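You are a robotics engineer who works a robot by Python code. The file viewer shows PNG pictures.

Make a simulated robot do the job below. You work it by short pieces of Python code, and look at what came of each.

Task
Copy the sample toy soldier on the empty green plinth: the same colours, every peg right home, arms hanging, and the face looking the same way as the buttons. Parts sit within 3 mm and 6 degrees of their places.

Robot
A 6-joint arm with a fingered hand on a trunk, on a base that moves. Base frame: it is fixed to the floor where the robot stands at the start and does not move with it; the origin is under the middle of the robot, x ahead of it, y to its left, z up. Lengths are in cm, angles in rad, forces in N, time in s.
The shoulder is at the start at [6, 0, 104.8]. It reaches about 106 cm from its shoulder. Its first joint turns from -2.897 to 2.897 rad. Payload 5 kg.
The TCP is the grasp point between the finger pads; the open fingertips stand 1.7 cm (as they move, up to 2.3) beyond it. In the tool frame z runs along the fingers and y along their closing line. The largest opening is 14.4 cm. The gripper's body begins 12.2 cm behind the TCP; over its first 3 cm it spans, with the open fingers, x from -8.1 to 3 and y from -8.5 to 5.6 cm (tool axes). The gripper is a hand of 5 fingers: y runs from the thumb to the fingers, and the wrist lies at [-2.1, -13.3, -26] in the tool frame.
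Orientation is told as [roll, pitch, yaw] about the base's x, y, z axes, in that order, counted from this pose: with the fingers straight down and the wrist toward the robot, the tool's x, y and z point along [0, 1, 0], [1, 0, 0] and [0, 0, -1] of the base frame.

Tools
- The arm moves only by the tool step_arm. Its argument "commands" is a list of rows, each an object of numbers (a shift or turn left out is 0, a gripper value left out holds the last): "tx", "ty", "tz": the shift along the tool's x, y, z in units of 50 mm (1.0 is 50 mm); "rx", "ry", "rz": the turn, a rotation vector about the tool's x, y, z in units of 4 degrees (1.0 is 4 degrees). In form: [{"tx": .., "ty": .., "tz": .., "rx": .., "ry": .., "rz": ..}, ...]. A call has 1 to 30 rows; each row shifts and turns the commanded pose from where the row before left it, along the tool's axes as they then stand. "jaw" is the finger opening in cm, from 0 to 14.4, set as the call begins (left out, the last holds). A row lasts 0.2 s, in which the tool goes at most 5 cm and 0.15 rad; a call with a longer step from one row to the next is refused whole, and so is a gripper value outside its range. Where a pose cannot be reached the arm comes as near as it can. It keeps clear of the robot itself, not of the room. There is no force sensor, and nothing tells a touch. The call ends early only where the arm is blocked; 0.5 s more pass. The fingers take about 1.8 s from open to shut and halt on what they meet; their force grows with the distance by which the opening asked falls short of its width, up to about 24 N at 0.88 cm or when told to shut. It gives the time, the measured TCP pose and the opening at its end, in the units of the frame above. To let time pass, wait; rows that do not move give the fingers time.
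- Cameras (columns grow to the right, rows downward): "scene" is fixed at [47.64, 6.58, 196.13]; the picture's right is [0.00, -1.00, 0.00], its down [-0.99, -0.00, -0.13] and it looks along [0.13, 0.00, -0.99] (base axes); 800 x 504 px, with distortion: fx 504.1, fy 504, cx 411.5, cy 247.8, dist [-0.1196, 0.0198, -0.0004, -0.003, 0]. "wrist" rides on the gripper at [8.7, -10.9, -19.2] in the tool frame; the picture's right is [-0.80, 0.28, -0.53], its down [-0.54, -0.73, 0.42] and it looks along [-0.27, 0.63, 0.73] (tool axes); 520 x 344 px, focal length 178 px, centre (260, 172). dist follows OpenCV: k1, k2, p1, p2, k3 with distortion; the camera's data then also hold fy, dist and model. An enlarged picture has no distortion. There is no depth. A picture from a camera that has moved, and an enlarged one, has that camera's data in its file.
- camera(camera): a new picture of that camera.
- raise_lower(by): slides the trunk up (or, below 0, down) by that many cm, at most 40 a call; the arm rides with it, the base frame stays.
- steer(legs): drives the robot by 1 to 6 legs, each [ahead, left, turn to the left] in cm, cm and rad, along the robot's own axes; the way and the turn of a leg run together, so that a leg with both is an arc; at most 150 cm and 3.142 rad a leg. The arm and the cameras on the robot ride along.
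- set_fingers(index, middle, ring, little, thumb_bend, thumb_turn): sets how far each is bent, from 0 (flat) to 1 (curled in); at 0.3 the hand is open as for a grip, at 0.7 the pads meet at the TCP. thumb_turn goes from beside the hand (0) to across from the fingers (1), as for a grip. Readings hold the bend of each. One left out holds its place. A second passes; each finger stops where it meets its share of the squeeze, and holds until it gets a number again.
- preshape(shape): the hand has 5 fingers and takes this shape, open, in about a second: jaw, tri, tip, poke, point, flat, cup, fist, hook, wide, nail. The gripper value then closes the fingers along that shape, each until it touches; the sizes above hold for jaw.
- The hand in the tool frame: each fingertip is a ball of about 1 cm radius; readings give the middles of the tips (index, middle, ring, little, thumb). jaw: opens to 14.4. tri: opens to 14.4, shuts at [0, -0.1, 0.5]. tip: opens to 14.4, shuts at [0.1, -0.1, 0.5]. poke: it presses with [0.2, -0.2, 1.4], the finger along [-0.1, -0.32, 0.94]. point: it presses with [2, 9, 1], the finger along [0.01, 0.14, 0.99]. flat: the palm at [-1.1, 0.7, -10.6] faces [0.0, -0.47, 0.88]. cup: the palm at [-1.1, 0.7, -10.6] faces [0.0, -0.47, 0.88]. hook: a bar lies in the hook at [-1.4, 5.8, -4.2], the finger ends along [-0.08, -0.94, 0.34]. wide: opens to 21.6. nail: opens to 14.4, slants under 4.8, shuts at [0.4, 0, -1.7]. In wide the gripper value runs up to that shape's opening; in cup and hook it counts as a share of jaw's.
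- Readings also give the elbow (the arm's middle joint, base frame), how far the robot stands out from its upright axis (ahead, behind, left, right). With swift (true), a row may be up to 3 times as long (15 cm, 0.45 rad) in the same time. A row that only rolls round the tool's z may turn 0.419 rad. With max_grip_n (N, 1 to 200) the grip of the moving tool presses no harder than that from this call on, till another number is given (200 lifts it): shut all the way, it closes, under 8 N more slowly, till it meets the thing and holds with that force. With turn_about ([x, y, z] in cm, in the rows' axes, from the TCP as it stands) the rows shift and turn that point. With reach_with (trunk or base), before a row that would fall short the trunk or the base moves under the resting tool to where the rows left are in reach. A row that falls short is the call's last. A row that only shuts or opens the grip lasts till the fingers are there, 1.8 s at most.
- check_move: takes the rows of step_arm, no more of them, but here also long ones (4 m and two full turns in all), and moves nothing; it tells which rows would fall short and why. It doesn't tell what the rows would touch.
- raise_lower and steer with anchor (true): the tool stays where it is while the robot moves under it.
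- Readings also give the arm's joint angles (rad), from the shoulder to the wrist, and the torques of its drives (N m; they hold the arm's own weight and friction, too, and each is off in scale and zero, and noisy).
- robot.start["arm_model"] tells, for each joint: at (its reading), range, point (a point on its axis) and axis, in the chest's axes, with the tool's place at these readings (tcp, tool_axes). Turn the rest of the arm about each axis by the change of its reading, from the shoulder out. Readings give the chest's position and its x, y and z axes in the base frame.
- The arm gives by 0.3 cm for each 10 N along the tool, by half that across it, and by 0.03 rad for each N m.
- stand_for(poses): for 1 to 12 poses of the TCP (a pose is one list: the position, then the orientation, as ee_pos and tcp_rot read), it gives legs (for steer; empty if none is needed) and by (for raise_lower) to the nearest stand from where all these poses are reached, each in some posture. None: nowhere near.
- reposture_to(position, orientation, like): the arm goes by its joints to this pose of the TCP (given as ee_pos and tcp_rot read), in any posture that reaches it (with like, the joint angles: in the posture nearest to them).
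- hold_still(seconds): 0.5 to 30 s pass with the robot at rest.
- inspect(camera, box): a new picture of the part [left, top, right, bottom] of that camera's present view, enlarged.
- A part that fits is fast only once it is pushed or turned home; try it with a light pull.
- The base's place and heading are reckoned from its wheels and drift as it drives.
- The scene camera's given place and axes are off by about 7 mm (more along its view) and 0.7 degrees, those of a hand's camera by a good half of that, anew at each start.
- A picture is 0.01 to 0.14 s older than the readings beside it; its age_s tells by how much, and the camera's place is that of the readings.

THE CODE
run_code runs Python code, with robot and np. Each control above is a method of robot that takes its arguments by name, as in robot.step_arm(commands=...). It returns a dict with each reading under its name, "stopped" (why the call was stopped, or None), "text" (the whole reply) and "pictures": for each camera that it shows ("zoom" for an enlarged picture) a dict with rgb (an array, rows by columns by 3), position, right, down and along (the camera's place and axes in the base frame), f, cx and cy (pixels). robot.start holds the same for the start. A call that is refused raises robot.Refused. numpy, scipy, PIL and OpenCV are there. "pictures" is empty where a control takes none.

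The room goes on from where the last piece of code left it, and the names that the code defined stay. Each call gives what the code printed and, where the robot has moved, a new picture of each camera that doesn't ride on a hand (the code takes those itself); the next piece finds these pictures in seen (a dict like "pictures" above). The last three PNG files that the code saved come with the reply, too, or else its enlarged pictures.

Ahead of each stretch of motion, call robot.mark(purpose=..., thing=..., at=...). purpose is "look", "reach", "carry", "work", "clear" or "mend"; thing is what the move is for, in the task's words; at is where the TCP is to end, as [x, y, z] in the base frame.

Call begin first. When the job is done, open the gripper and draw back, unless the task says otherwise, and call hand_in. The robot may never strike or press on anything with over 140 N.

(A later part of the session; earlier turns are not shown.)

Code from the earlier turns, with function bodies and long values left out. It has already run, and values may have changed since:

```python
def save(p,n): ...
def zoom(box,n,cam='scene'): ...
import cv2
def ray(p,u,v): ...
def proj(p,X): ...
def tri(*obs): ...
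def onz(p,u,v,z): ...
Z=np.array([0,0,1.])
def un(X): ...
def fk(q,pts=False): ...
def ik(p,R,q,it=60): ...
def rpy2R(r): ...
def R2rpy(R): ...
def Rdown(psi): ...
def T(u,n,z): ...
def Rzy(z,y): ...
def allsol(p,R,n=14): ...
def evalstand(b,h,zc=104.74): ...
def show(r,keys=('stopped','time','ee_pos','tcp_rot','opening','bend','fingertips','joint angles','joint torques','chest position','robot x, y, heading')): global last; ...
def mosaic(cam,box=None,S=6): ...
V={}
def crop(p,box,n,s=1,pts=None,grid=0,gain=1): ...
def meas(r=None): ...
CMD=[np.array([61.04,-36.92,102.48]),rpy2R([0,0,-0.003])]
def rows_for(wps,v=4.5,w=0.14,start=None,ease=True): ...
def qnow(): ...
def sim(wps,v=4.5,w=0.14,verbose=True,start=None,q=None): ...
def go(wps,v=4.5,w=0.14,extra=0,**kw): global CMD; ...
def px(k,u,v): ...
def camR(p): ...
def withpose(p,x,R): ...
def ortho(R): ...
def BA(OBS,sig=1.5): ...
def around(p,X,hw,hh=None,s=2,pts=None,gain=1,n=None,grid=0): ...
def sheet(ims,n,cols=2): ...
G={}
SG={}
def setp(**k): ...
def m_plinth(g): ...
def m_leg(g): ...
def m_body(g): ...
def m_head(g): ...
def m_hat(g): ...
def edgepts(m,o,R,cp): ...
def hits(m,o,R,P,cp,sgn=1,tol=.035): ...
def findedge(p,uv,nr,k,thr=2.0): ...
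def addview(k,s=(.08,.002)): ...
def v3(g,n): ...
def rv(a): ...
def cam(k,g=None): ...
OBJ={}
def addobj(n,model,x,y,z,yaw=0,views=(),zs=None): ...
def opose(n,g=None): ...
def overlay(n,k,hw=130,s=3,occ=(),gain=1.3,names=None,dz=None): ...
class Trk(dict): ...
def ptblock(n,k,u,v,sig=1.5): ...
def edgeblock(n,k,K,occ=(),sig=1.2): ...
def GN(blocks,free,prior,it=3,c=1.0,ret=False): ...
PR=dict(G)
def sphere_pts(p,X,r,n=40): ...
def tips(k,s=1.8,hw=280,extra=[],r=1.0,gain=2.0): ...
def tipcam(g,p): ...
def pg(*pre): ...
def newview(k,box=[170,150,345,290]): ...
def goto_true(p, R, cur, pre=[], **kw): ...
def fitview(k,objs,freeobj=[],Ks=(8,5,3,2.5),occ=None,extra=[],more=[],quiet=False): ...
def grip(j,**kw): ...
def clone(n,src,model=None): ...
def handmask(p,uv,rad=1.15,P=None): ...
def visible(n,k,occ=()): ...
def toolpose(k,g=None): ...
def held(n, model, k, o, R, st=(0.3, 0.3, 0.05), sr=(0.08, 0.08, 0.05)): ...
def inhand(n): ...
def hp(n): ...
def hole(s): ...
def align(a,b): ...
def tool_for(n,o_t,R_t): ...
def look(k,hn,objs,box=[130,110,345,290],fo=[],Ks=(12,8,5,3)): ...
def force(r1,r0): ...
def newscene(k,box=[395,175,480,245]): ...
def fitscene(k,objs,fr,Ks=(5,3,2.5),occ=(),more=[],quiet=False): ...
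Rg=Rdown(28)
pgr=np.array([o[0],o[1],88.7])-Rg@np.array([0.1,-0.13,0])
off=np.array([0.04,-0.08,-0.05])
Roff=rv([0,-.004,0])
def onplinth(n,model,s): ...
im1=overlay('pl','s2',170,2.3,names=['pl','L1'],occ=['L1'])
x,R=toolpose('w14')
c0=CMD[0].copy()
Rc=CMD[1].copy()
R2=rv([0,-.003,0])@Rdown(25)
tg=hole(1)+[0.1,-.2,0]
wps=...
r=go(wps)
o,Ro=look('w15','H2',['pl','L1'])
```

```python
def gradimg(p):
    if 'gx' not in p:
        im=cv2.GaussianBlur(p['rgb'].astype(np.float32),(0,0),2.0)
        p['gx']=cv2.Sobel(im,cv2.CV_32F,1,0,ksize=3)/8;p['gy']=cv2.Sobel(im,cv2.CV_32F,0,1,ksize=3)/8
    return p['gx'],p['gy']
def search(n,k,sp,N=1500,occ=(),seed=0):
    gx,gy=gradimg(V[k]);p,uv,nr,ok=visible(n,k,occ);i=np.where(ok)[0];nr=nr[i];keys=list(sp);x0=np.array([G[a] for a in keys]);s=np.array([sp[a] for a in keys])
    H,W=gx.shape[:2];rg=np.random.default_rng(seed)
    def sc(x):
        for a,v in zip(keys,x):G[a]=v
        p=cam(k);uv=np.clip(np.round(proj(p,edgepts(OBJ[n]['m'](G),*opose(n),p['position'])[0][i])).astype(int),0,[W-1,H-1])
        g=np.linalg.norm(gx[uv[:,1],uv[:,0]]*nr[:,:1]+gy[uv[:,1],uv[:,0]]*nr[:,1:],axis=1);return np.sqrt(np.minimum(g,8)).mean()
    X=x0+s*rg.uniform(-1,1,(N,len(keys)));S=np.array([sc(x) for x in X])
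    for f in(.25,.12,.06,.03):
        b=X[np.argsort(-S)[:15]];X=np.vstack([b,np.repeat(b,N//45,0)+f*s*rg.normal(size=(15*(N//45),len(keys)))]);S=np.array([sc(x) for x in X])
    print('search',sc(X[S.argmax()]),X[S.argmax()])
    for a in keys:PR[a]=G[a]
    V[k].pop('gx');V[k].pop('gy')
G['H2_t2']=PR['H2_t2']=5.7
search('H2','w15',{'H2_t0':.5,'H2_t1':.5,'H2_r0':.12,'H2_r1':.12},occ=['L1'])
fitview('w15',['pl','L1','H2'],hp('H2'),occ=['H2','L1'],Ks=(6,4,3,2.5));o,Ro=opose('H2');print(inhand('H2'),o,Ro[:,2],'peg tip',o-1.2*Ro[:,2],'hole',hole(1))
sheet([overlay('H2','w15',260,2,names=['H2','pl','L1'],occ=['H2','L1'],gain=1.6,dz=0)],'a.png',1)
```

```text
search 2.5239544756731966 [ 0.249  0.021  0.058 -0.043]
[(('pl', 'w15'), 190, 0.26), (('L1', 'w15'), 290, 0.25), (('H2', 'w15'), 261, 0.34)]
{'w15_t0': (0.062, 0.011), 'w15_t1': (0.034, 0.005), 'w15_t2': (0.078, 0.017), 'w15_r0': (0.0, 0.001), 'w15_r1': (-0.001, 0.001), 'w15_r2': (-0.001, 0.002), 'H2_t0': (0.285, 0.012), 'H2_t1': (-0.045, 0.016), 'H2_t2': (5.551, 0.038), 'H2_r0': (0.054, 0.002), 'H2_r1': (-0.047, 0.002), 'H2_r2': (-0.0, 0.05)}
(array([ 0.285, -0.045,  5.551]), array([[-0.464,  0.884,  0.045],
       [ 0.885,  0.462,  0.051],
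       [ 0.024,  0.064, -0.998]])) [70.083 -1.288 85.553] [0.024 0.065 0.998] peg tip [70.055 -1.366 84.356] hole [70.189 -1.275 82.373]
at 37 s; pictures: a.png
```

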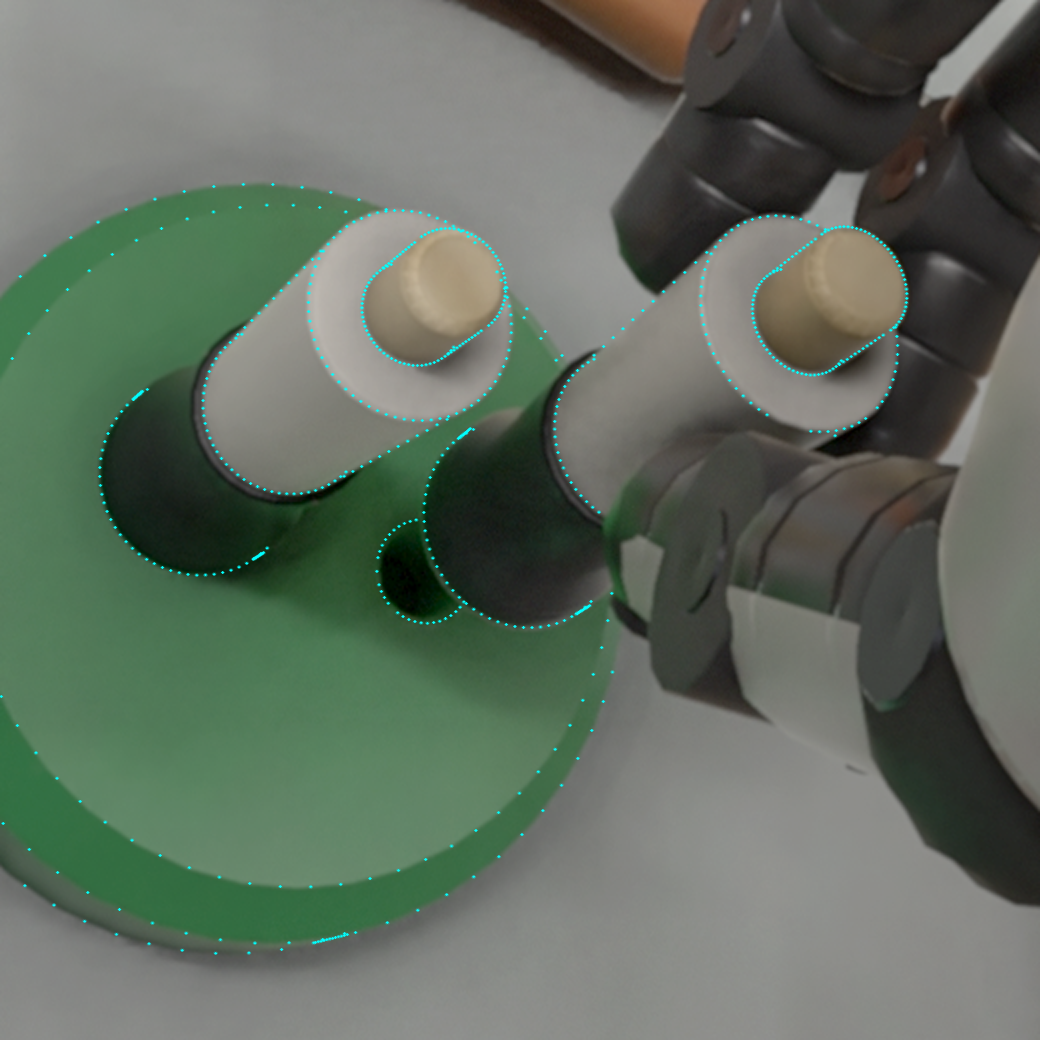

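```python
G['H2_t2']=PR['H2_t2']=5.70;SG['H2_t2']=.01
fitview('w15',['pl','L1','H2'],hp('H2'),occ=['H2','L1'],Ks=(4,3,2.5));o,Ro=opose('H2');print(o,Ro[:,2])
p1,R1=tool_for('H2',hole(1)+[0,0,1.5],align(Ro[:,2],Z)@Ro)
r=goto_true(p1,R1,toolpose('w15'),v=0.7,w=.04);print(r['fingertips'])
o,Ro=look('w16','H2',['pl','L1']);print('peg tip',o-1.2*Ro[:,2],'hole',hole(1))
sheet([overlay('H2','w16',260,2,names=['H2','pl','L1'],occ=['H2','L1'],gain=1.6,dz=0)],'a.png',1)
```

```text
[(('pl', 'w15'), 191, 0.26), (('L1', 'w15'), 290, 0.25), (('H2', 'w15'), 266, 0.45)]
{'w15_t0': (0.062, 0.011), 'w15_t1': (0.034, 0.005), 'w15_t2': (0.078, 0.017), 'w15_r0': (0.0, 0.001), 'w15_r1': (-0.001, 0.001), 'w15_r2': (-0.001, 0.002), 'H2_t0': (0.249, 0.007), 'H2_t1': (0.01, 0.008), 'H2_t2': (5.695, 0.01), 'H2_r0': (0.06, 0.002), 'H2_r1': (-0.042, 0.002), 'H2_r2': (0.001, 0.05)}
[70.15  -1.297 85.409] [0.031 0.064 0.997]
stopped None
time 37.6
ee_pos [70.13, -2.09, 89.44]
tcp_rot [0.042, -0.058, 0.435]
opening 1.34
joint angles [-0.099, 0.045, 0.0, 2.281, 0.963, 0.333, -1.349]
joint torques [-0.33, -19.32, 1.65, -16.1, 0.63, -0.39, 0.04]
cmd [70.151 -1.815 89.411] meas-cmd [-0.021 -0.275  0.029] [-0.001 -0.     0.   ] chest z 104.72
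[[1.19, 2.09, 0.58], [-1.37, 1.09, 0.41], [-3.6, -0.55, -9.28], [-5.2, -0.8, -10.03], [0.0, -1.41, 0.23]]
[(('pl', 'w16'), 162, 0.24), (('L1', 'w16'), 281, 0.26), (('H2', 'w16'), 263, 0.48)]
{'w16_t0': (-0.213, 0.012), 'w16_t1': (0.041, 0.004), 'w16_t2': (-0.101, 0.017), 'w16_r0': (0.0, 0.001), 'w16_r1': (-0.0, 0.001), 'w16_r2': (0.001, 0.002), 'H2_t0': (0.184, 0.006), 'H2_t1': (0.015, 0.009), 'H2_t2': (5.691, 0.01), 'H2_r0': (0.056, 0.002), 'H2_r1': (-0.049, 0.002), 'H2_r2': (-0.004, 0.05)}
tool [70.056 -1.867 89.514] [ 0.042 -0.058  0.435] inhand [0.184 0.015 5.691] [ 0.048  0.053 -0.997]
obj [70.19  -1.339 83.847] axis [-0.007  0.003  1.   ]
peg tip [70.199 -1.343 82.647] hole [70.189 -1.275 82.373]
at 38 s; pictures: scene, a.png
```

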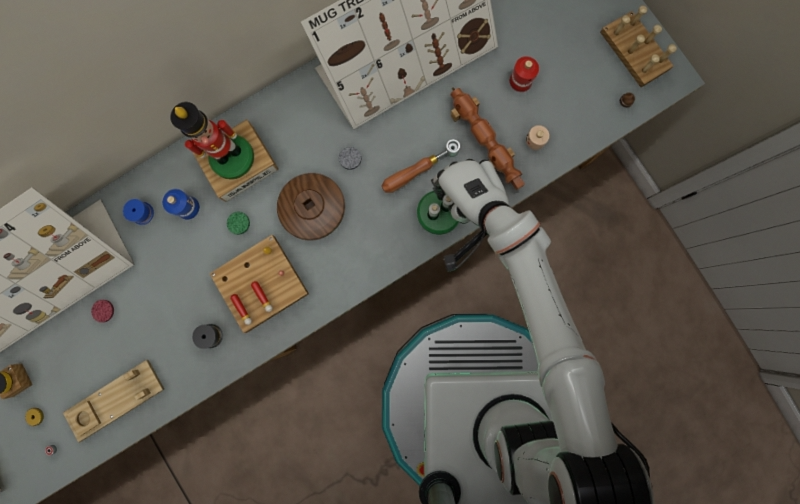

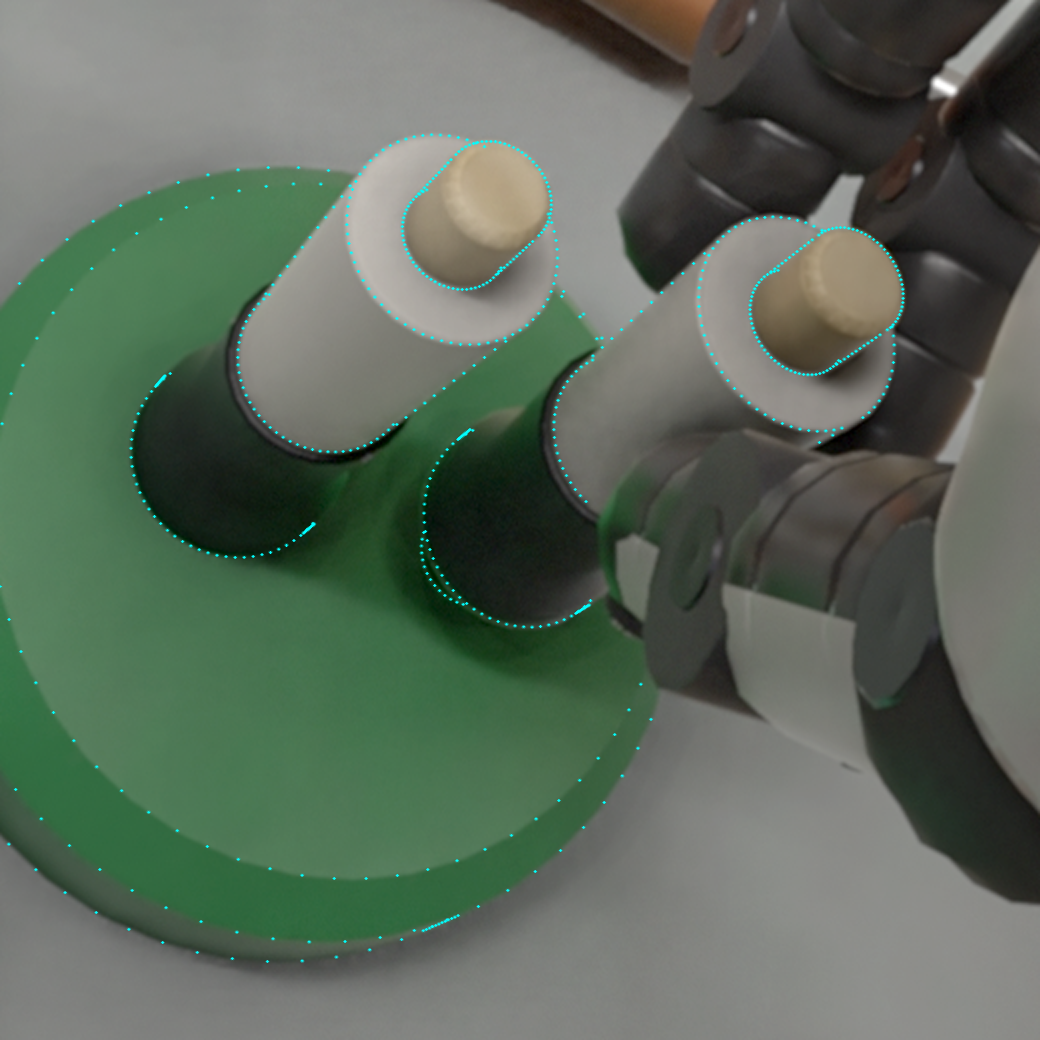

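```python
robot.mark(purpose='work',thing='second leg',at=(hole(1)+[0,0,5.5]).tolist())
c0=CMD[0].copy();Rc=CMD[1].copy();d=np.array([-.01,.06,0])
r=go([(c0+d+[0,0,-.2],Rc),(c0+d+[0,0,-1.5],Rc),(c0+d+[0,0,-2.0],Rc)],v=.35);print(r['fingertips'])
SG['H2_t2']=.3
o,Ro=look('w17','H2',['pl','L1']);print('hole',hole(1),force(V['w17']['read'],V['w16']['read']))
sheet([overlay('H2','w17',260,2,names=['H2','pl','L1'],occ=['H2','L1'],gain=1.6,dz=0)],'a.png',1)
```

```text
stopped None
time 39.5
ee_pos [70.15, -1.78, 87.96]
tcp_rot [0.041, -0.062, 0.433]
opening 1.22
joint angles [-0.105, 0.079, 0.0, 2.292, 1.122, 0.304, -1.496]
joint torques [-0.85, -14.64, 1.45, -9.95, 0.24, 0.41, -0.11]
cmd [70.141 -1.755 87.411] meas-cmd [ 0.009 -0.025  0.549] [-0.    -0.004 -0.002] chest z 104.73
[[1.22, 2.11, 0.47], [-1.24, 1.08, 0.35], [-3.47, -0.42, -9.27], [-5.32, -0.81, -10.02], [-0.09, -1.36, 0.39]]
[(('pl', 'w17'), 143, 0.3), (('L1', 'w17'), 279, 0.3), (('H2', 'w17'), 261, 0.3)]
{'w17_t0': (-0.085, 0.011), 'w17_t1': (0.056, 0.003), 'w17_t2': (-0.006, 0.018), 'w17_r0': (-0.001, 0.001), 'w17_r1': (-0.001, 0.001), 'w17_r2': (-0.001, 0.002), 'H2_t0': (0.299, 0.013), 'H2_t1': (-0.188, 0.015), 'H2_t2': (5.512, 0.037), 'H2_r0': (0.063, 0.002), 'H2_r1': (-0.046, 0.002), 'H2_r2': (-0.004, 0.05)}
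tool [70.177 -1.766 88.03 ] [ 0.04  -0.063  0.433] inhand [ 0.299 -0.188  5.512] [ 0.045  0.059 -0.997]
obj [70.102 -1.228 82.533] axis [-0.005  0.003  1.   ]
hole [70.189 -1.275 82.373] [5.745 0.171 7.179]
at 39 s; pictures: scene, a.png
```

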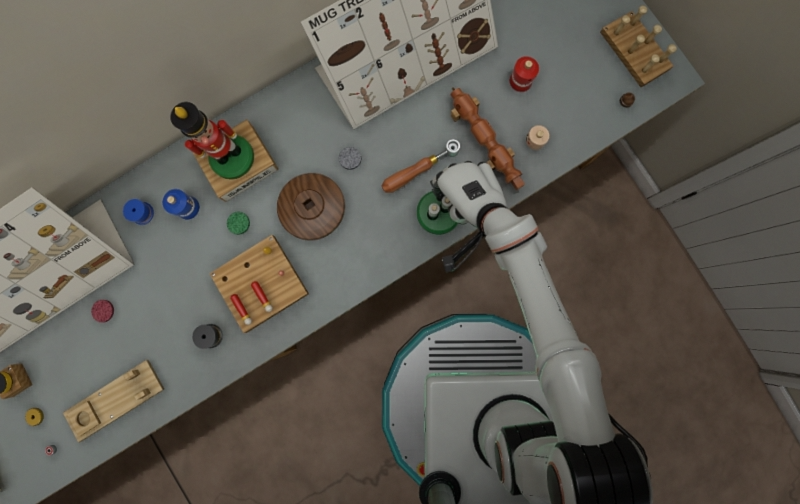

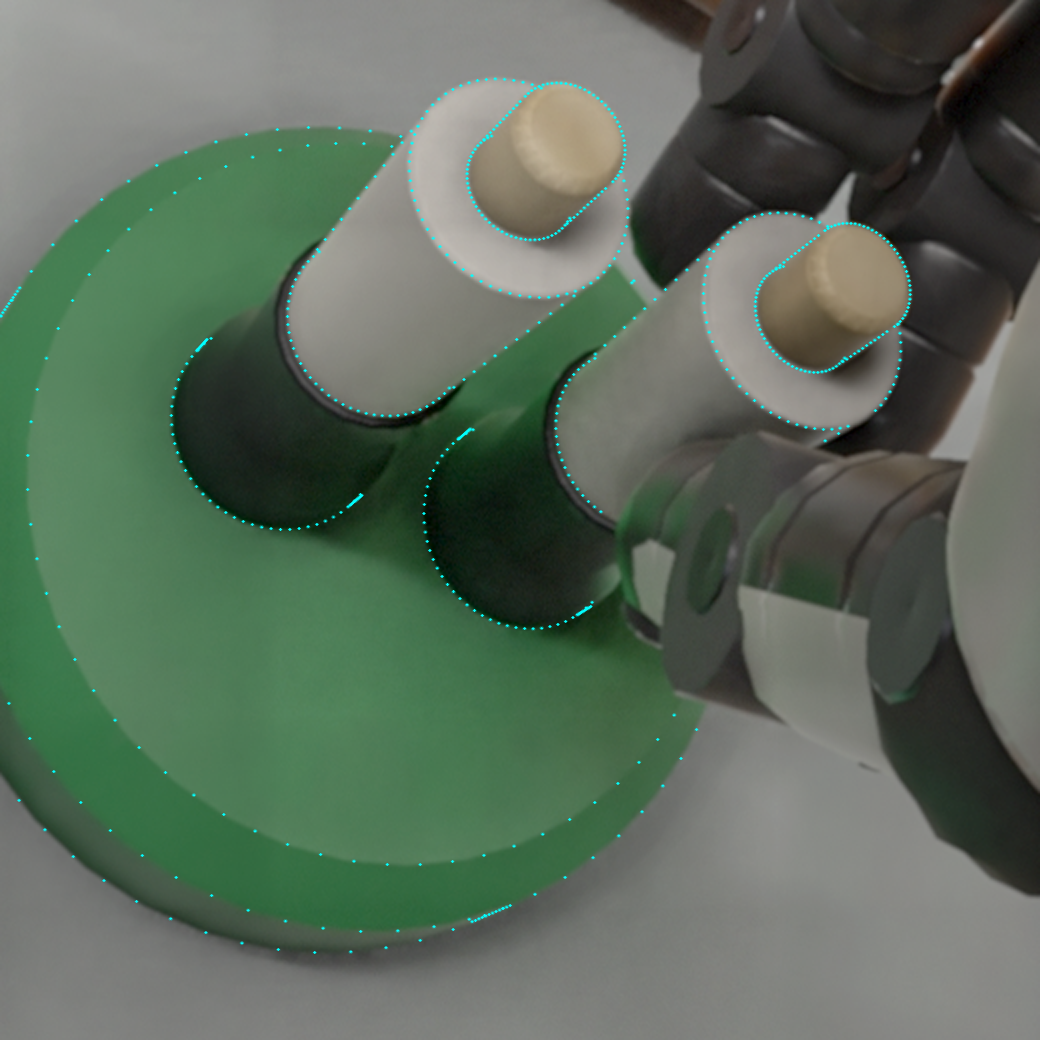

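```python
def oncyl(p,u,v,o,R,r):
    c,d=ray(p,u,v);c=R.T@(c-o);d=R.T@d
    a=d[0]**2+d[1]**2;b=c[0]*d[0]+c[1]*d[1];cc=c[0]**2+c[1]**2-r*r;t=(-b-np.sqrt(max(0,b*b-a*cc)))/a;X=c+t*d
    return np.degrees(np.arctan2(X[1],X[0]))%360,X[2]
def unwrap(p,o,R,r,a0,a1,h0,h1,s=150,gain=1.5):
    # picture of the cylinder's surface laid flat; s px per cm
    a=np.radians(a0)+np.arange(int(np.radians(a1-a0)*r*s))/(r*s);h=h1-np.arange(int((h1-h0)*s))/s
    A,Hh=np.meshgrid(a,h);P=np.stack([r*np.cos(A),r*np.sin(A),Hh],-1).reshape(-1,3)@R.T+o
    uv=proj(p,P).reshape(*A.shape,2).astype(np.float32);im=cv2.remap(p['rgb'],uv[...,0],uv[...,1],cv2.INTER_CUBIC)
    im=(255*(im/255.)**(1/gain)).astype(np.uint8).copy()
    for d in range(int(np.ceil(a0/5))*5,int(a1),5):
        x=int(np.radians(d-a0)*r*s);cv2.line(im,(x,0),(x,12),(255,255,0),1);cv2.putText(im,str(d),(x-12,26),0,.4,(255,255,0),1)
    for hh in np.arange(np.ceil(h0*2)/2,h1,.5):
        y=int((h1-hh)*s);cv2.line(im,(0,y),(12,y),(255,255,0),1);cv2.putText(im,'%.1f'%hh,(14,y+4),0,.4,(255,255,0),1)
    return im
ob,Rb_=opose('body');obl,Rbl=opose('blue')
sheet([unwrap(cam('s'),ob,Rb_,2.88,170,230,5,7.6,200),unwrap(cam('w1'),ob,Rb_,2.88,170,230,5,7.6,200),unwrap(cam('w4'),obl,Rbl,2.88,150,210,5,7.6,200),unwrap(cam('w3'),obl,Rbl,2.88,245,305,5,7.6,200)],'a.png')
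def simcam(p,R,ft=None):
    c=tipcam(G,V['w17']);o=withpose(c,p+R@c['position'],R@camR(c));return o
Xh=ob+np.array([2.88*np.cos(np.radians(198)),2.88*np.sin(np.radians(198)),6.2])
for psi in(15,25,30):
  for z in(96,92,86.8):
    R=Rdown(psi);p=np.array([ob[0],ob[1],z]);c=simcam(p,R)
    print(psi,z,proj(c,Xh),'thumb',proj(c,p+R@[0,-5.3,.35]),proj(c,p+R@[0,-3.7,.35]),sim([(p,R)],verbose=False)[-1])
```

```text
15 96 [[1332.221 1432.871]] thumb [[1457.707 1483.625]] [[1484.993 1403.454]] [ 0.157  0.904  0.801  0.061  1.008 -0.833  0.     0.114]
15 92 [[1395.22  1409.223]] thumb [[1457.707 1483.625]] [[1484.993 1403.454]] [ 0.157  0.919  0.871  0.117  0.911 -0.844  0.001  0.102]
15 86.8 [[1502.478 1368.963]] thumb [[1457.707 1483.625]] [[1484.993 1403.454]] [ 0.157  0.958  0.93   0.188  0.803 -0.866  0.001  0.093]
25 96 [[1316.361 1424.066]] thumb [[1457.707 1483.625]] [[1484.993 1403.454]] [ 0.182  0.987  0.655  0.112  1.168 -1.084  0.     0.147]
25 92 [[1377.848 1399.287]] thumb [[1457.707 1483.625]] [[1484.993 1403.454]] [ 0.182  0.992  0.743  0.173  1.066 -1.101  0.     0.126]
25 86.8 [[1482.675 1357.042]] thumb [[1457.707 1483.625]] [[1484.993 1403.454]] [ 0.182  1.024  0.812  0.246  0.958 -1.13   0.     0.112]
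30 96 [[1309.    1418.505]] thumb [[1457.707 1483.625]] [[1484.993 1403.454]] [ 0.193  1.051  0.541  0.111  1.274 -1.197  0.     0.183]
30 92 [[1369.74  1393.044]] thumb [[1457.707 1483.625]] [[1484.993 1403.454]] [ 0.193  1.044  0.651  0.176  1.163 -1.215  0.     0.148]
30 86.8 [[1473.342 1349.616]] thumb [[1457.707 1483.625]] [[1484.993 1403.454]] [ 0.193  1.069  0.731  0.249  1.051 -1.244  0.     0.129]
at 39 s; pictures: a.png
```

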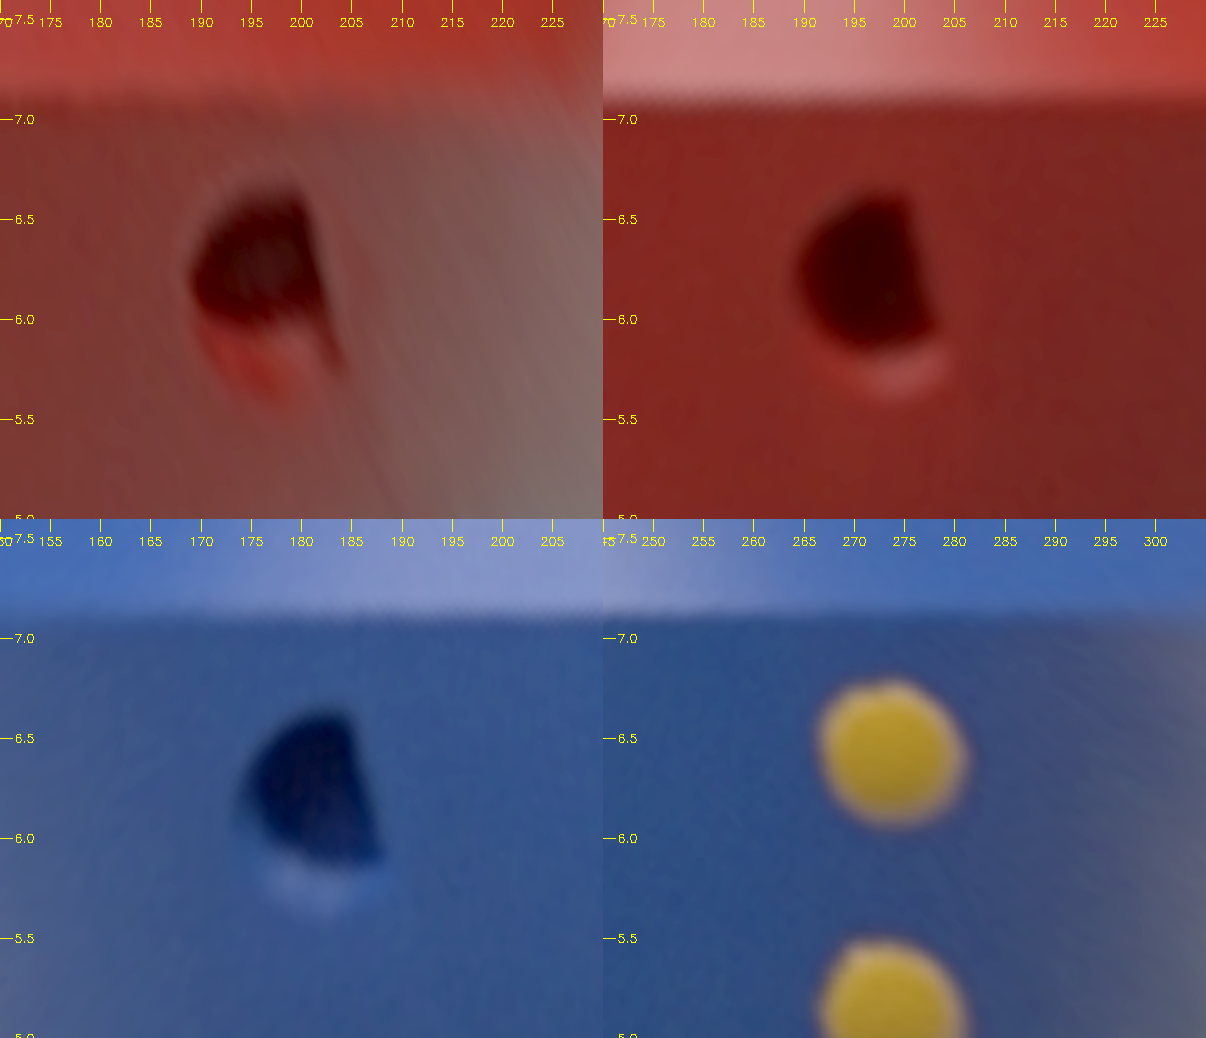

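```python
robot.mark(purpose='clear',thing='second leg',at=[70.1,-2,94])
c0=CMD[0].copy();Rc=CMD[1].copy()
r=go([(c0+[0,0,.25],Rc),(c0+[0,0,.45],Rc),(c0+[0,0,.46],Rc),(c0+[0,0,.47],Rc)],jaw=8.5)
Rg=Rdown(34);ob=opose('body')[0]
pgb=np.array([ob[0],ob[1],86.9])-Rg@np.array([0.05,0,0])
robot.mark(purpose='reach',thing='red body',at=pgb.tolist())
wps=[(c0+[0,-.15,3],Rc),(c0+[0,-.3,6.5],Rc),(c0+[3,-2,8],Rc),(pgb+[-4,2,7.5],Rdown(31)),(pgb+[0,0,5],Rg)]
sim(wps);print(robot.check_move(commands=rows_for(wps+[(pgb,Rg)])[0])['text'])
r=go(wps)
newview('w18',[100,110,400,344])
fitview('w18',['body'],Ks=(14,8,5,3))
x,R=toolpose('w18');print(x,R2rpy(R),'body in tool',R.T@(ob-x))
sheet([overlay('body','w18',330,1.6,gain=1.4)],'a.png',1)
```

```text
stopped None
time 40.8
ee_pos [70.02, -1.76, 88.04]
tcp_rot [0.042, -0.057, 0.435]
opening 6.01
joint angles [-0.103, 0.073, 0.0, 2.293, 1.096, 0.309, -1.473]
joint torques [-0.36, -19.41, 1.79, -15.12, 0.5, 0.03, -0.02]
cmd [70.141 -1.755 87.881] meas-cmd [-0.121 -0.005  0.159] [-0.002  0.001  0.   ] chest z 104.72
rows 12 max err 0.00 max dq 0.25 min|q5| 0.35 end [ 0.201  1.101  0.55   0.166  1.256 -1.301]
every row is in reach
fingertips at the last pose, as now bent (base frame): [[106.7, -16.6, 86.3], [107.6, -18.9, 86.3], [103.8, -24.2, 94.8], [104.6, -25.8, 95.7], [98.4, -23.7, 86.5]]
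stopped None
time 43.9
ee_pos [102.73, -20.81, 91.76]
tcp_rot [0.004, 0.008, 0.593]
opening 8.54
joint angles [0.202, 1.091, 0.0, 0.564, 0.162, 1.257, -1.299]
joint torques [-0.04, -42.06, 1.29, -17.76, 1.66, -0.46, 0.04]
cmd [102.798 -20.726  91.9  ] meas-cmd [-0.068 -0.084 -0.14 ] [-0.001  0.009 -0.   ] chest z 104.65
[(('body', 'w18'), 368, 0.39)]
{'w18_t0': (-0.229, 0.014), 'w18_t1': (0.02, 0.005), 'w18_t2': (-0.164, 0.02), 'w18_r0': (0.001, 0.001), 'w18_r1': (0.002, 0.001), 'w18_r2': (0.0, 0.002)}
[102.693 -20.563  91.683] [0.005 0.009 0.594] body in tool [-0.202  0.096 11.498]
at 44 s; pictures: scene, a.png
```

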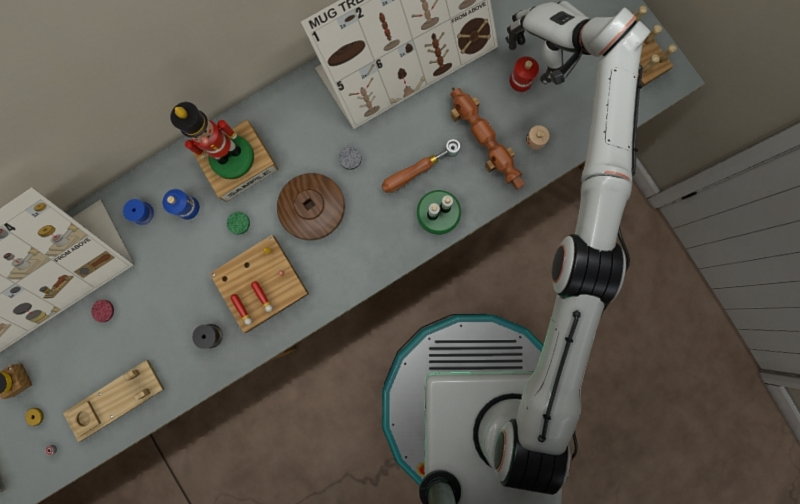

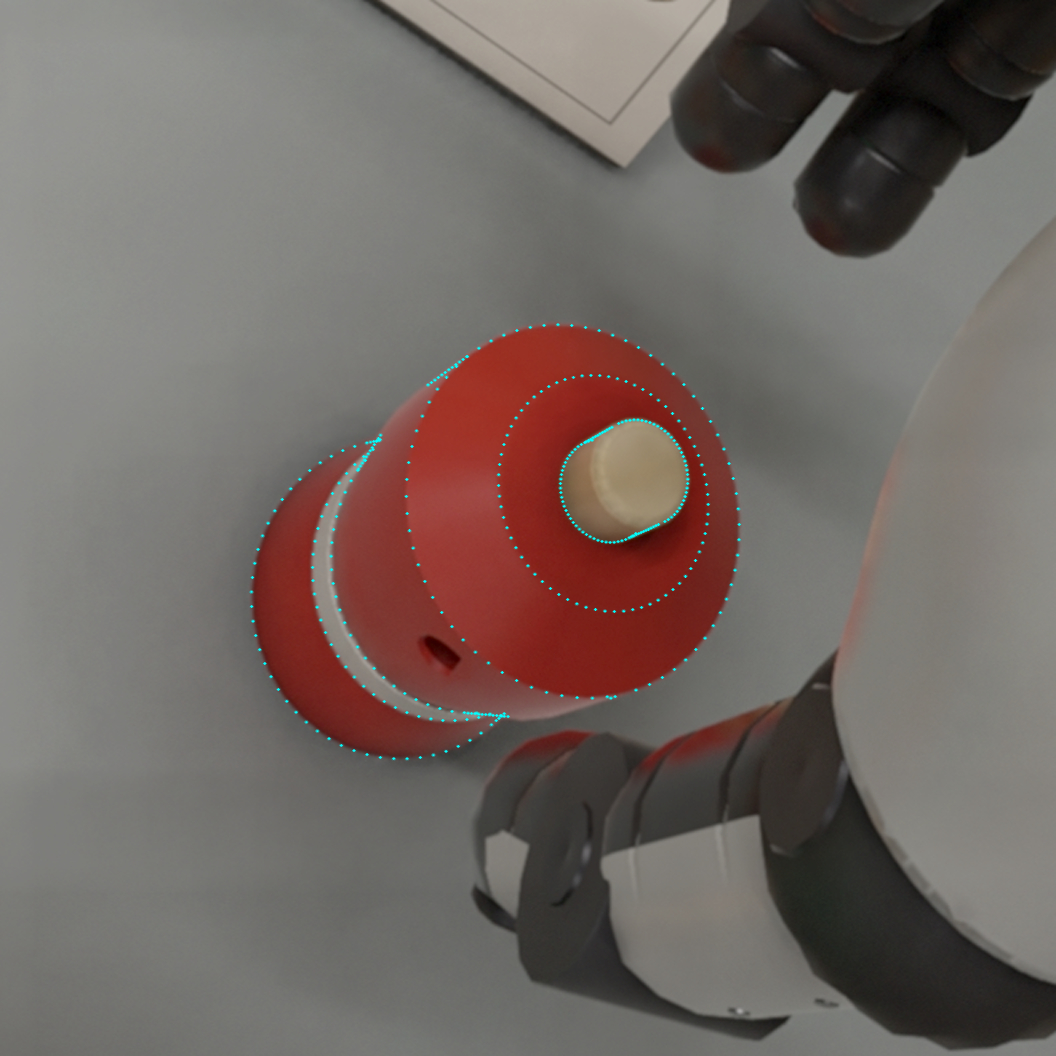

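```python
im1=unwrap(cam('w18'),*opose('body'),2.88,170,230,5,7.6,200)
r=goto_true(pgb,Rg,toolpose('w18'),v=1.8)
r=grip(0,max_grip_n=14)
newview('w19',[100,60,345,300]);x,R=toolpose('w19');o,Ro=opose('body');held('HB',m_body,'w19',R.T@(o-x),R.T@Ro,st=(.3,.3,.2))
search('HB','w19',{'HB_t0':.5,'HB_t1':.5,'HB_r0':.05,'HB_r1':.05})
fitview('w19',['HB'],hp('HB'));print(inhand('HB'),opose('HB'))
sheet([im1,unwrap(cam('w19'),*opose('HB'),2.88,170,230,5,7.6,200)],'b.png')
sheet([overlay('HB','w19',330,1.6,gain=1.4)],'a.png',1)
```

```text
stopped None
time 45.3
ee_pos [103.03, -21.02, 87.03]
tcp_rot [-0.004, -0.006, 0.593]
opening 8.54
joint angles [0.206, 1.098, 0.0, 0.668, 0.251, 1.126, -1.335]
joint torques [-0.14, -43.09, 1.23, -18.15, 1.76, -0.48, -0.05]
cmd [102.903 -20.888  87.117] meas-cmd [ 0.127 -0.132 -0.087] [-0.001  0.003 -0.   ] chest z 104.65
stopped None
time 47.4
ee_pos [103.04, -21.01, 87.04]
tcp_rot [-0.005, -0.007, 0.591]
opening 4.84
bend [0.57, 0.58, 0.98, 0.99, 0.55, 1.0]
fingertips [[1.3, 3.24, 0.55], [-1.22, 3.21, 0.6], [-3.47, -0.97, -8.6], [-5.12, -0.93, -9.46], [-0.06, -3.79, 0.41]]
joint torques [-0.5, -42.78, 1.12, -17.68, 1.68, -0.34, 0.01]
search 2.4852402715479784 [ 0.243 -0.381  0.003  0.002]
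[(('HB', 'w19'), 329, 0.38)]
{'w19_t0': (0.0, 0.08), 'w19_t1': (-0.0, 0.08), 'w19_t2': (0.0, 0.08), 'w19_r0': (-0.0, 0.002), 'w19_r1': (-0.0, 0.002), 'w19_r2': (-0.0, 0.002), 'HB_t0': (0.255, 0.011), 'HB_t1': (-0.419, 0.014), 'HB_t2': (6.815, 0.029), 'HB_r0': (0.0, 0.001), 'HB_r1': (-0.003, 0.001), 'HB_r2': (-0.037, 0.04)}
(array([ 0.255, -0.419,  6.815]), array([[-0.528,  0.849, -0.002],
       [ 0.849,  0.528,  0.005],
       [ 0.005,  0.001, -1.   ]])) (array([102.641, -20.975,  80.298]), array([[ 0.999, -0.037, -0.002],
       [ 0.037,  0.999,  0.003],
       [ 0.001, -0.003,  1.   ]]))
at 47 s; pictures: scene, b.png, a.png
```

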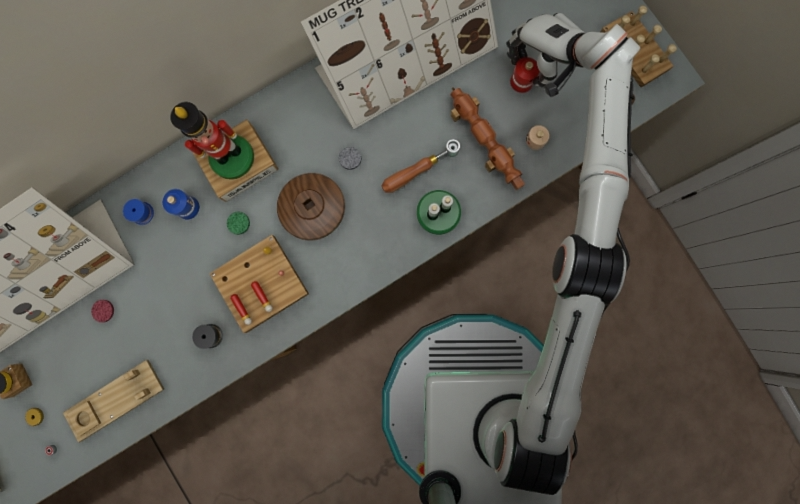

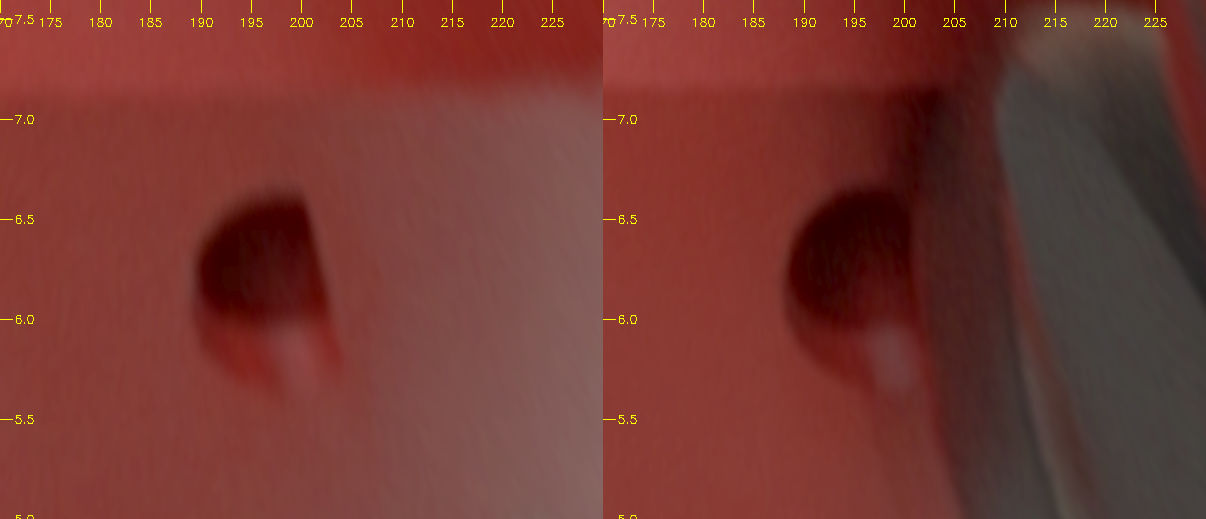

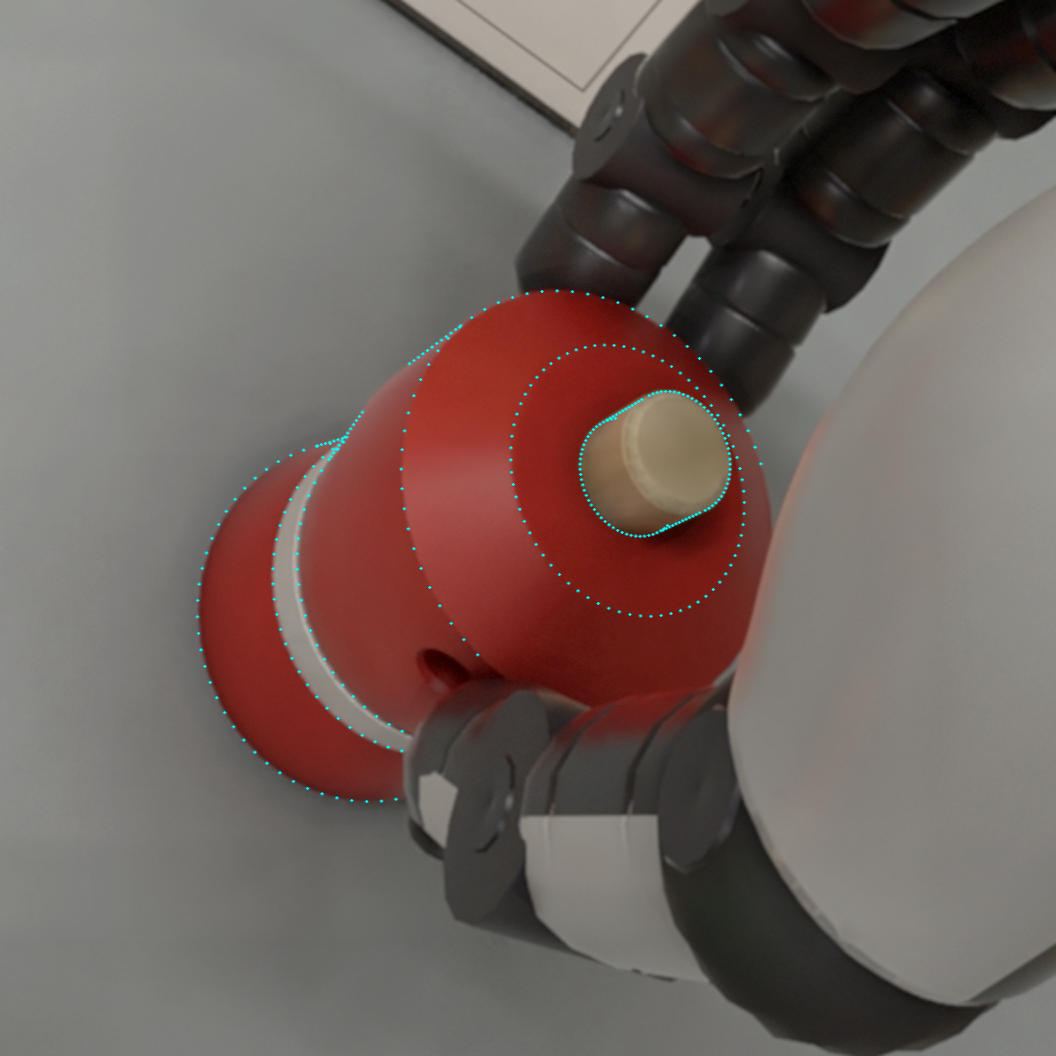

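```python
o,Rh=inhand('HB');held('HB',m_body,'w19',o,Rh@rv([0,0,np.radians(198.0)]),st=(.3,.3,.1),sr=(.05,.05,1e-4))
newscene('s3');onplinth('L2',m_leg,1)
for a in('pl_x','pl_y','pl_a'):PR[a]=G[a]
legp=lambda n:[n+a for a in('_x','_y','_tx','_ty')]
fitscene('s3',['pl','L1','L2'],['pl_x','pl_y','pl_a']+legp('L1')+legp('L2'),occ=['L1','L2'])
def top(n):
    o,R=opose(n);return o+R[:,2]*G['l_h']
t1,t2=top('L1'),top('L2');print(t1,t2,np.linalg.norm(t1-t2),np.degrees(np.arctan2(*(t1-t2)[[1,0]])))
im1=overlay('pl','s3',170,2.3,names=['pl','L1','L2'],occ=['L1','L2'])
def body_target(dz):
    t1,t2=top('L1'),top('L2');d=t1-t2
    return (t1+t2)/2+[0,0,dz],rv([0,0,np.arctan2(d[1],d[0])])
p1,R1=tool_for('HB',*body_target(3.0));print(p1,R2rpy(R1))
robot.mark(purpose='carry',thing='red body',at=(p1-[0,0,3]).tolist())
c0=CMD[0].copy();Rc=CMD[1].copy()
wps=[(c0+[0,0,1],Rc),(c0+[-.5,0,4],Rc),(c0+[-5,2.5,9],Rdown(24)),(p1+[4,-2,2.5],Rdown(-38)),(p1,R1)]
sim(wps)
r=go(wps);print(r['fingertips'])
o,Ro=look('w20','HB',['pl','L1','L2'],box=[130,110,345,300]);print(body_target(0),np.degrees(np.arctan2(Ro[1,0],Ro[0,0])))
sheet([im1,overlay('HB','w20',330,1.2,names=['HB','pl','L1','L2'],occ=['HB','L1','L2'],gain=1.4,dz=0)],'a.png',2)
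sheet([unwrap(cam('w20'),*opose('HB'),2.88,-30,30,5,7.6,200)],'b.png',1)
```

```text
[(('pl', 's3'), 202, 0.15), (('L1', 's3'), 307, 0.23), (('L2', 's3'), 300, 0.28)]
{'pl_x': (69.325, 0.005), 'pl_y': (0.264, 0.005), 'pl_a': (-1.04, 0.013), 'L1_x': (-0.014, 0.009), 'L1_y': (-0.011, 0.023), 'L1_tx': (0.0, 0.001), 'L1_ty': (0.002, 0.002), 'L2_x': (-0.022, 0.01), 'L2_y': (-0.011, 0.022), 'L2_tx': (0.001, 0.001), 'L2_ty': (0.002, 0.002)}
[68.461  1.734 89.305] [70.179 -1.191 89.305] 3.39259092766709 120.43178488764846
[69.413 -0.174 99.122] [-0.002 -0.005 -0.798]
rows 14 max err 0.00 max dq 0.38 min|q5| 0.61 end [-0.537  0.067  1.962 -1.085  1.26   1.333]
stopped None
time 50.7
ee_pos [69.52, -0.1, 98.99]
tcp_rot [-0.001, -0.01, -0.798]
opening 4.74
joint angles [-0.541, 0.065, 0.0, 1.97, -1.093, 1.257, 1.347]
joint torques [-0.38, -20.92, 1.23, -16.24, -2.35, -0.64, 0.05]
cmd [69.413 -0.174 99.122] meas-cmd [ 0.107  0.074 -0.132] [-0.003 -0.004 -0.   ] chest z 104.71
[[1.19, 3.34, 0.58], [-1.22, 3.21, 0.6], [-3.44, -0.71, -9.28], [-5.22, -0.82, -9.99], [-0.06, -3.79, 0.41]]
[(('pl', 'w20'), 161, 0.18), (('L1', 'w20'), 210, 0.17), (('L2', 'w20'), 28, 0.53), (('HB', 'w20'), 314, 0.42)]
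{'w20_t0': (-0.073, 0.012), 'w20_t1': (-0.031, 0.018), 'w20_t2': (0.033, 0.026), 'w20_r0': (-0.0, 0.001), 'w20_r1': (0.001, 0.001), 'w20_r2': (0.001, 0.002), 'HB_t0': (0.148, 0.007), 'HB_t1': (-0.477, 0.009), 'HB_t2': (6.898, 0.02), 'HB_r0': (0.008, 0.001), 'HB_r1': (-0.015, 0.001), 'HB_r2': (-0.0, 0.0)}
tool [69.34  -0.251 99.039] [-0.001 -0.01  -0.798] inhand [ 0.148 -0.477  6.898] [ 0.013  0.013 -1.   ]
obj [69.157  0.139 92.137] axis [0.012 0.008 1.   ]
(array([69.32 ,  0.271, 89.305]), array([[-0.507, -0.862,  0.   ],
       [ 0.862, -0.507,  0.   ],
       [ 0.   ,  0.   ,  1.   ]])) 120.41151885641008
at 51 s; pictures: scene, a.png, b.png
```

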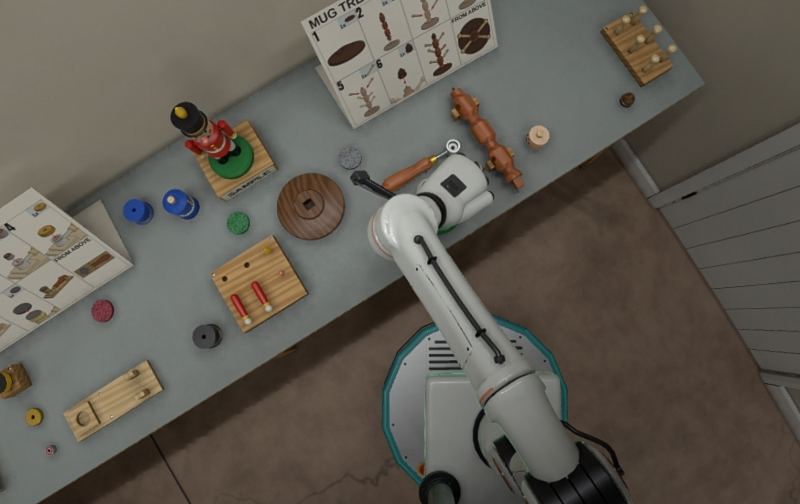

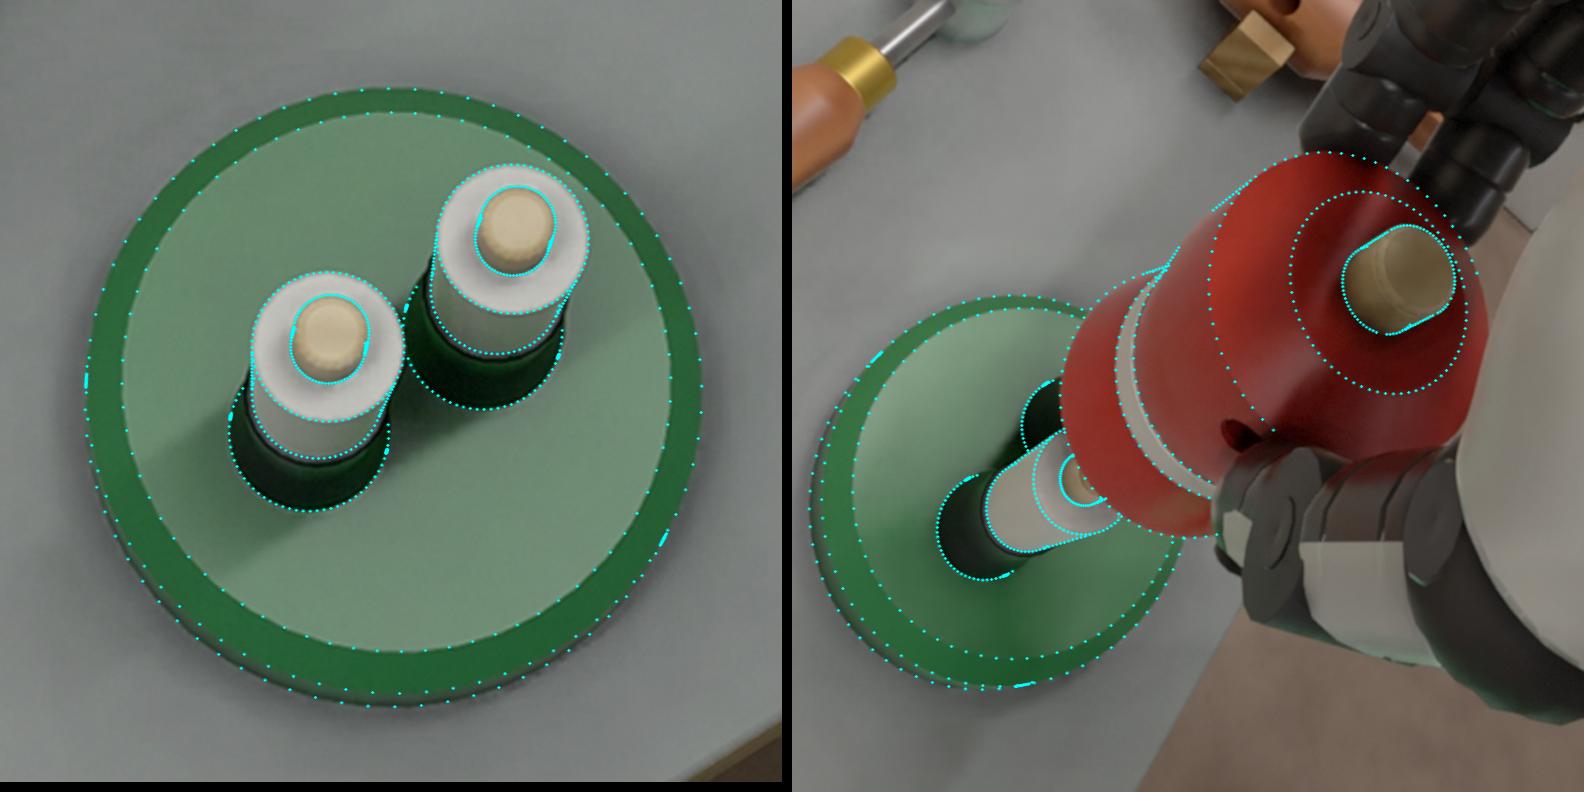

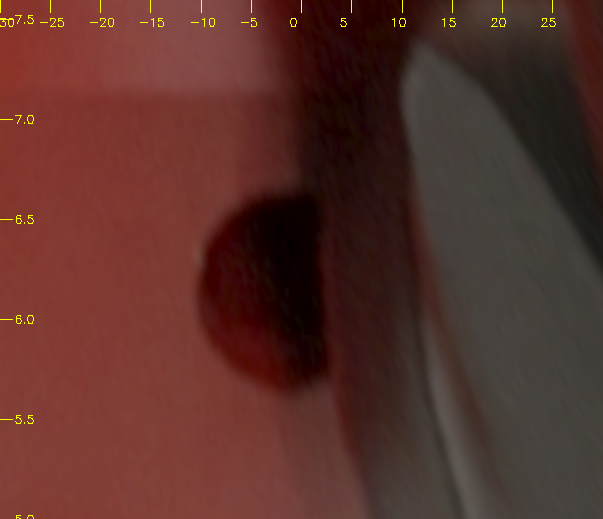

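```python
ot,Rt_=body_target(1.45);ot=ot+[-0.0,0.03,0]
p1,R1=tool_for('HB',ot,Rt_@rv([0,0,np.radians(.3)]))
r=goto_true(p1,R1,toolpose('w20'),v=0.7,w=.04)
o,Ro=look('w21','HB',['pl','L1','L2'],box=[130,110,345,300]);print(body_target(0)[0],np.degrees(np.arctan2(Ro[1,0],Ro[0,0])))
sheet([overlay('HB','w21',330,1.5,names=['HB','pl','L1','L2'],occ=['HB','L1','L2'],gain=1.4,dz=0)],'a.png',1)
```

```text
stopped None
time 51.6
ee_pos [69.29, 0.06, 97.73]
tcp_rot [0.008, -0.008, -0.788]
opening 4.74
joint angles [-0.538, 0.072, 0.0, 1.997, -1.087, 1.211, 1.382]
joint torques [-0.79, -21.52, 1.73, -16.59, -2.4, -0.61, 0.02]
cmd [69.493 -0.065 97.739] meas-cmd [-0.203  0.125 -0.009] [-0.003  0.004  0.004] chest z 104.71
[(('pl', 'w21'), 156, 0.21), (('L1', 'w21'), 148, 0.19), (('L2', 'w21'), 16, 0.28), (('HB', 'w21'), 311, 0.45)]
{'w21_t0': (-0.11, 0.015), 'w21_t1': (0.026, 0.018), 'w21_t2': (-0.029, 0.026), 'w21_r0': (-0.003, 0.001), 'w21_r1': (0.001, 0.001), 'w21_r2': (-0.001, 0.002), 'HB_t0': (0.137, 0.007), 'HB_t1': (-0.481, 0.009), 'HB_t2': (6.908, 0.019), 'HB_r0': (0.009, 0.001), 'HB_r1': (-0.016, 0.001), 'HB_r2': (0.0, 0.0)}
tool [69.302 -0.133 97.705] [ 0.005 -0.007 -0.788] inhand [ 0.137 -0.481  6.908] [ 0.014  0.014 -1.   ]
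obj [69.119  0.294 90.794] axis [0.012 0.002 1.   ]
[69.32   0.271 89.305] 120.9667998140797
at 52 s; pictures: scene, a.png
```

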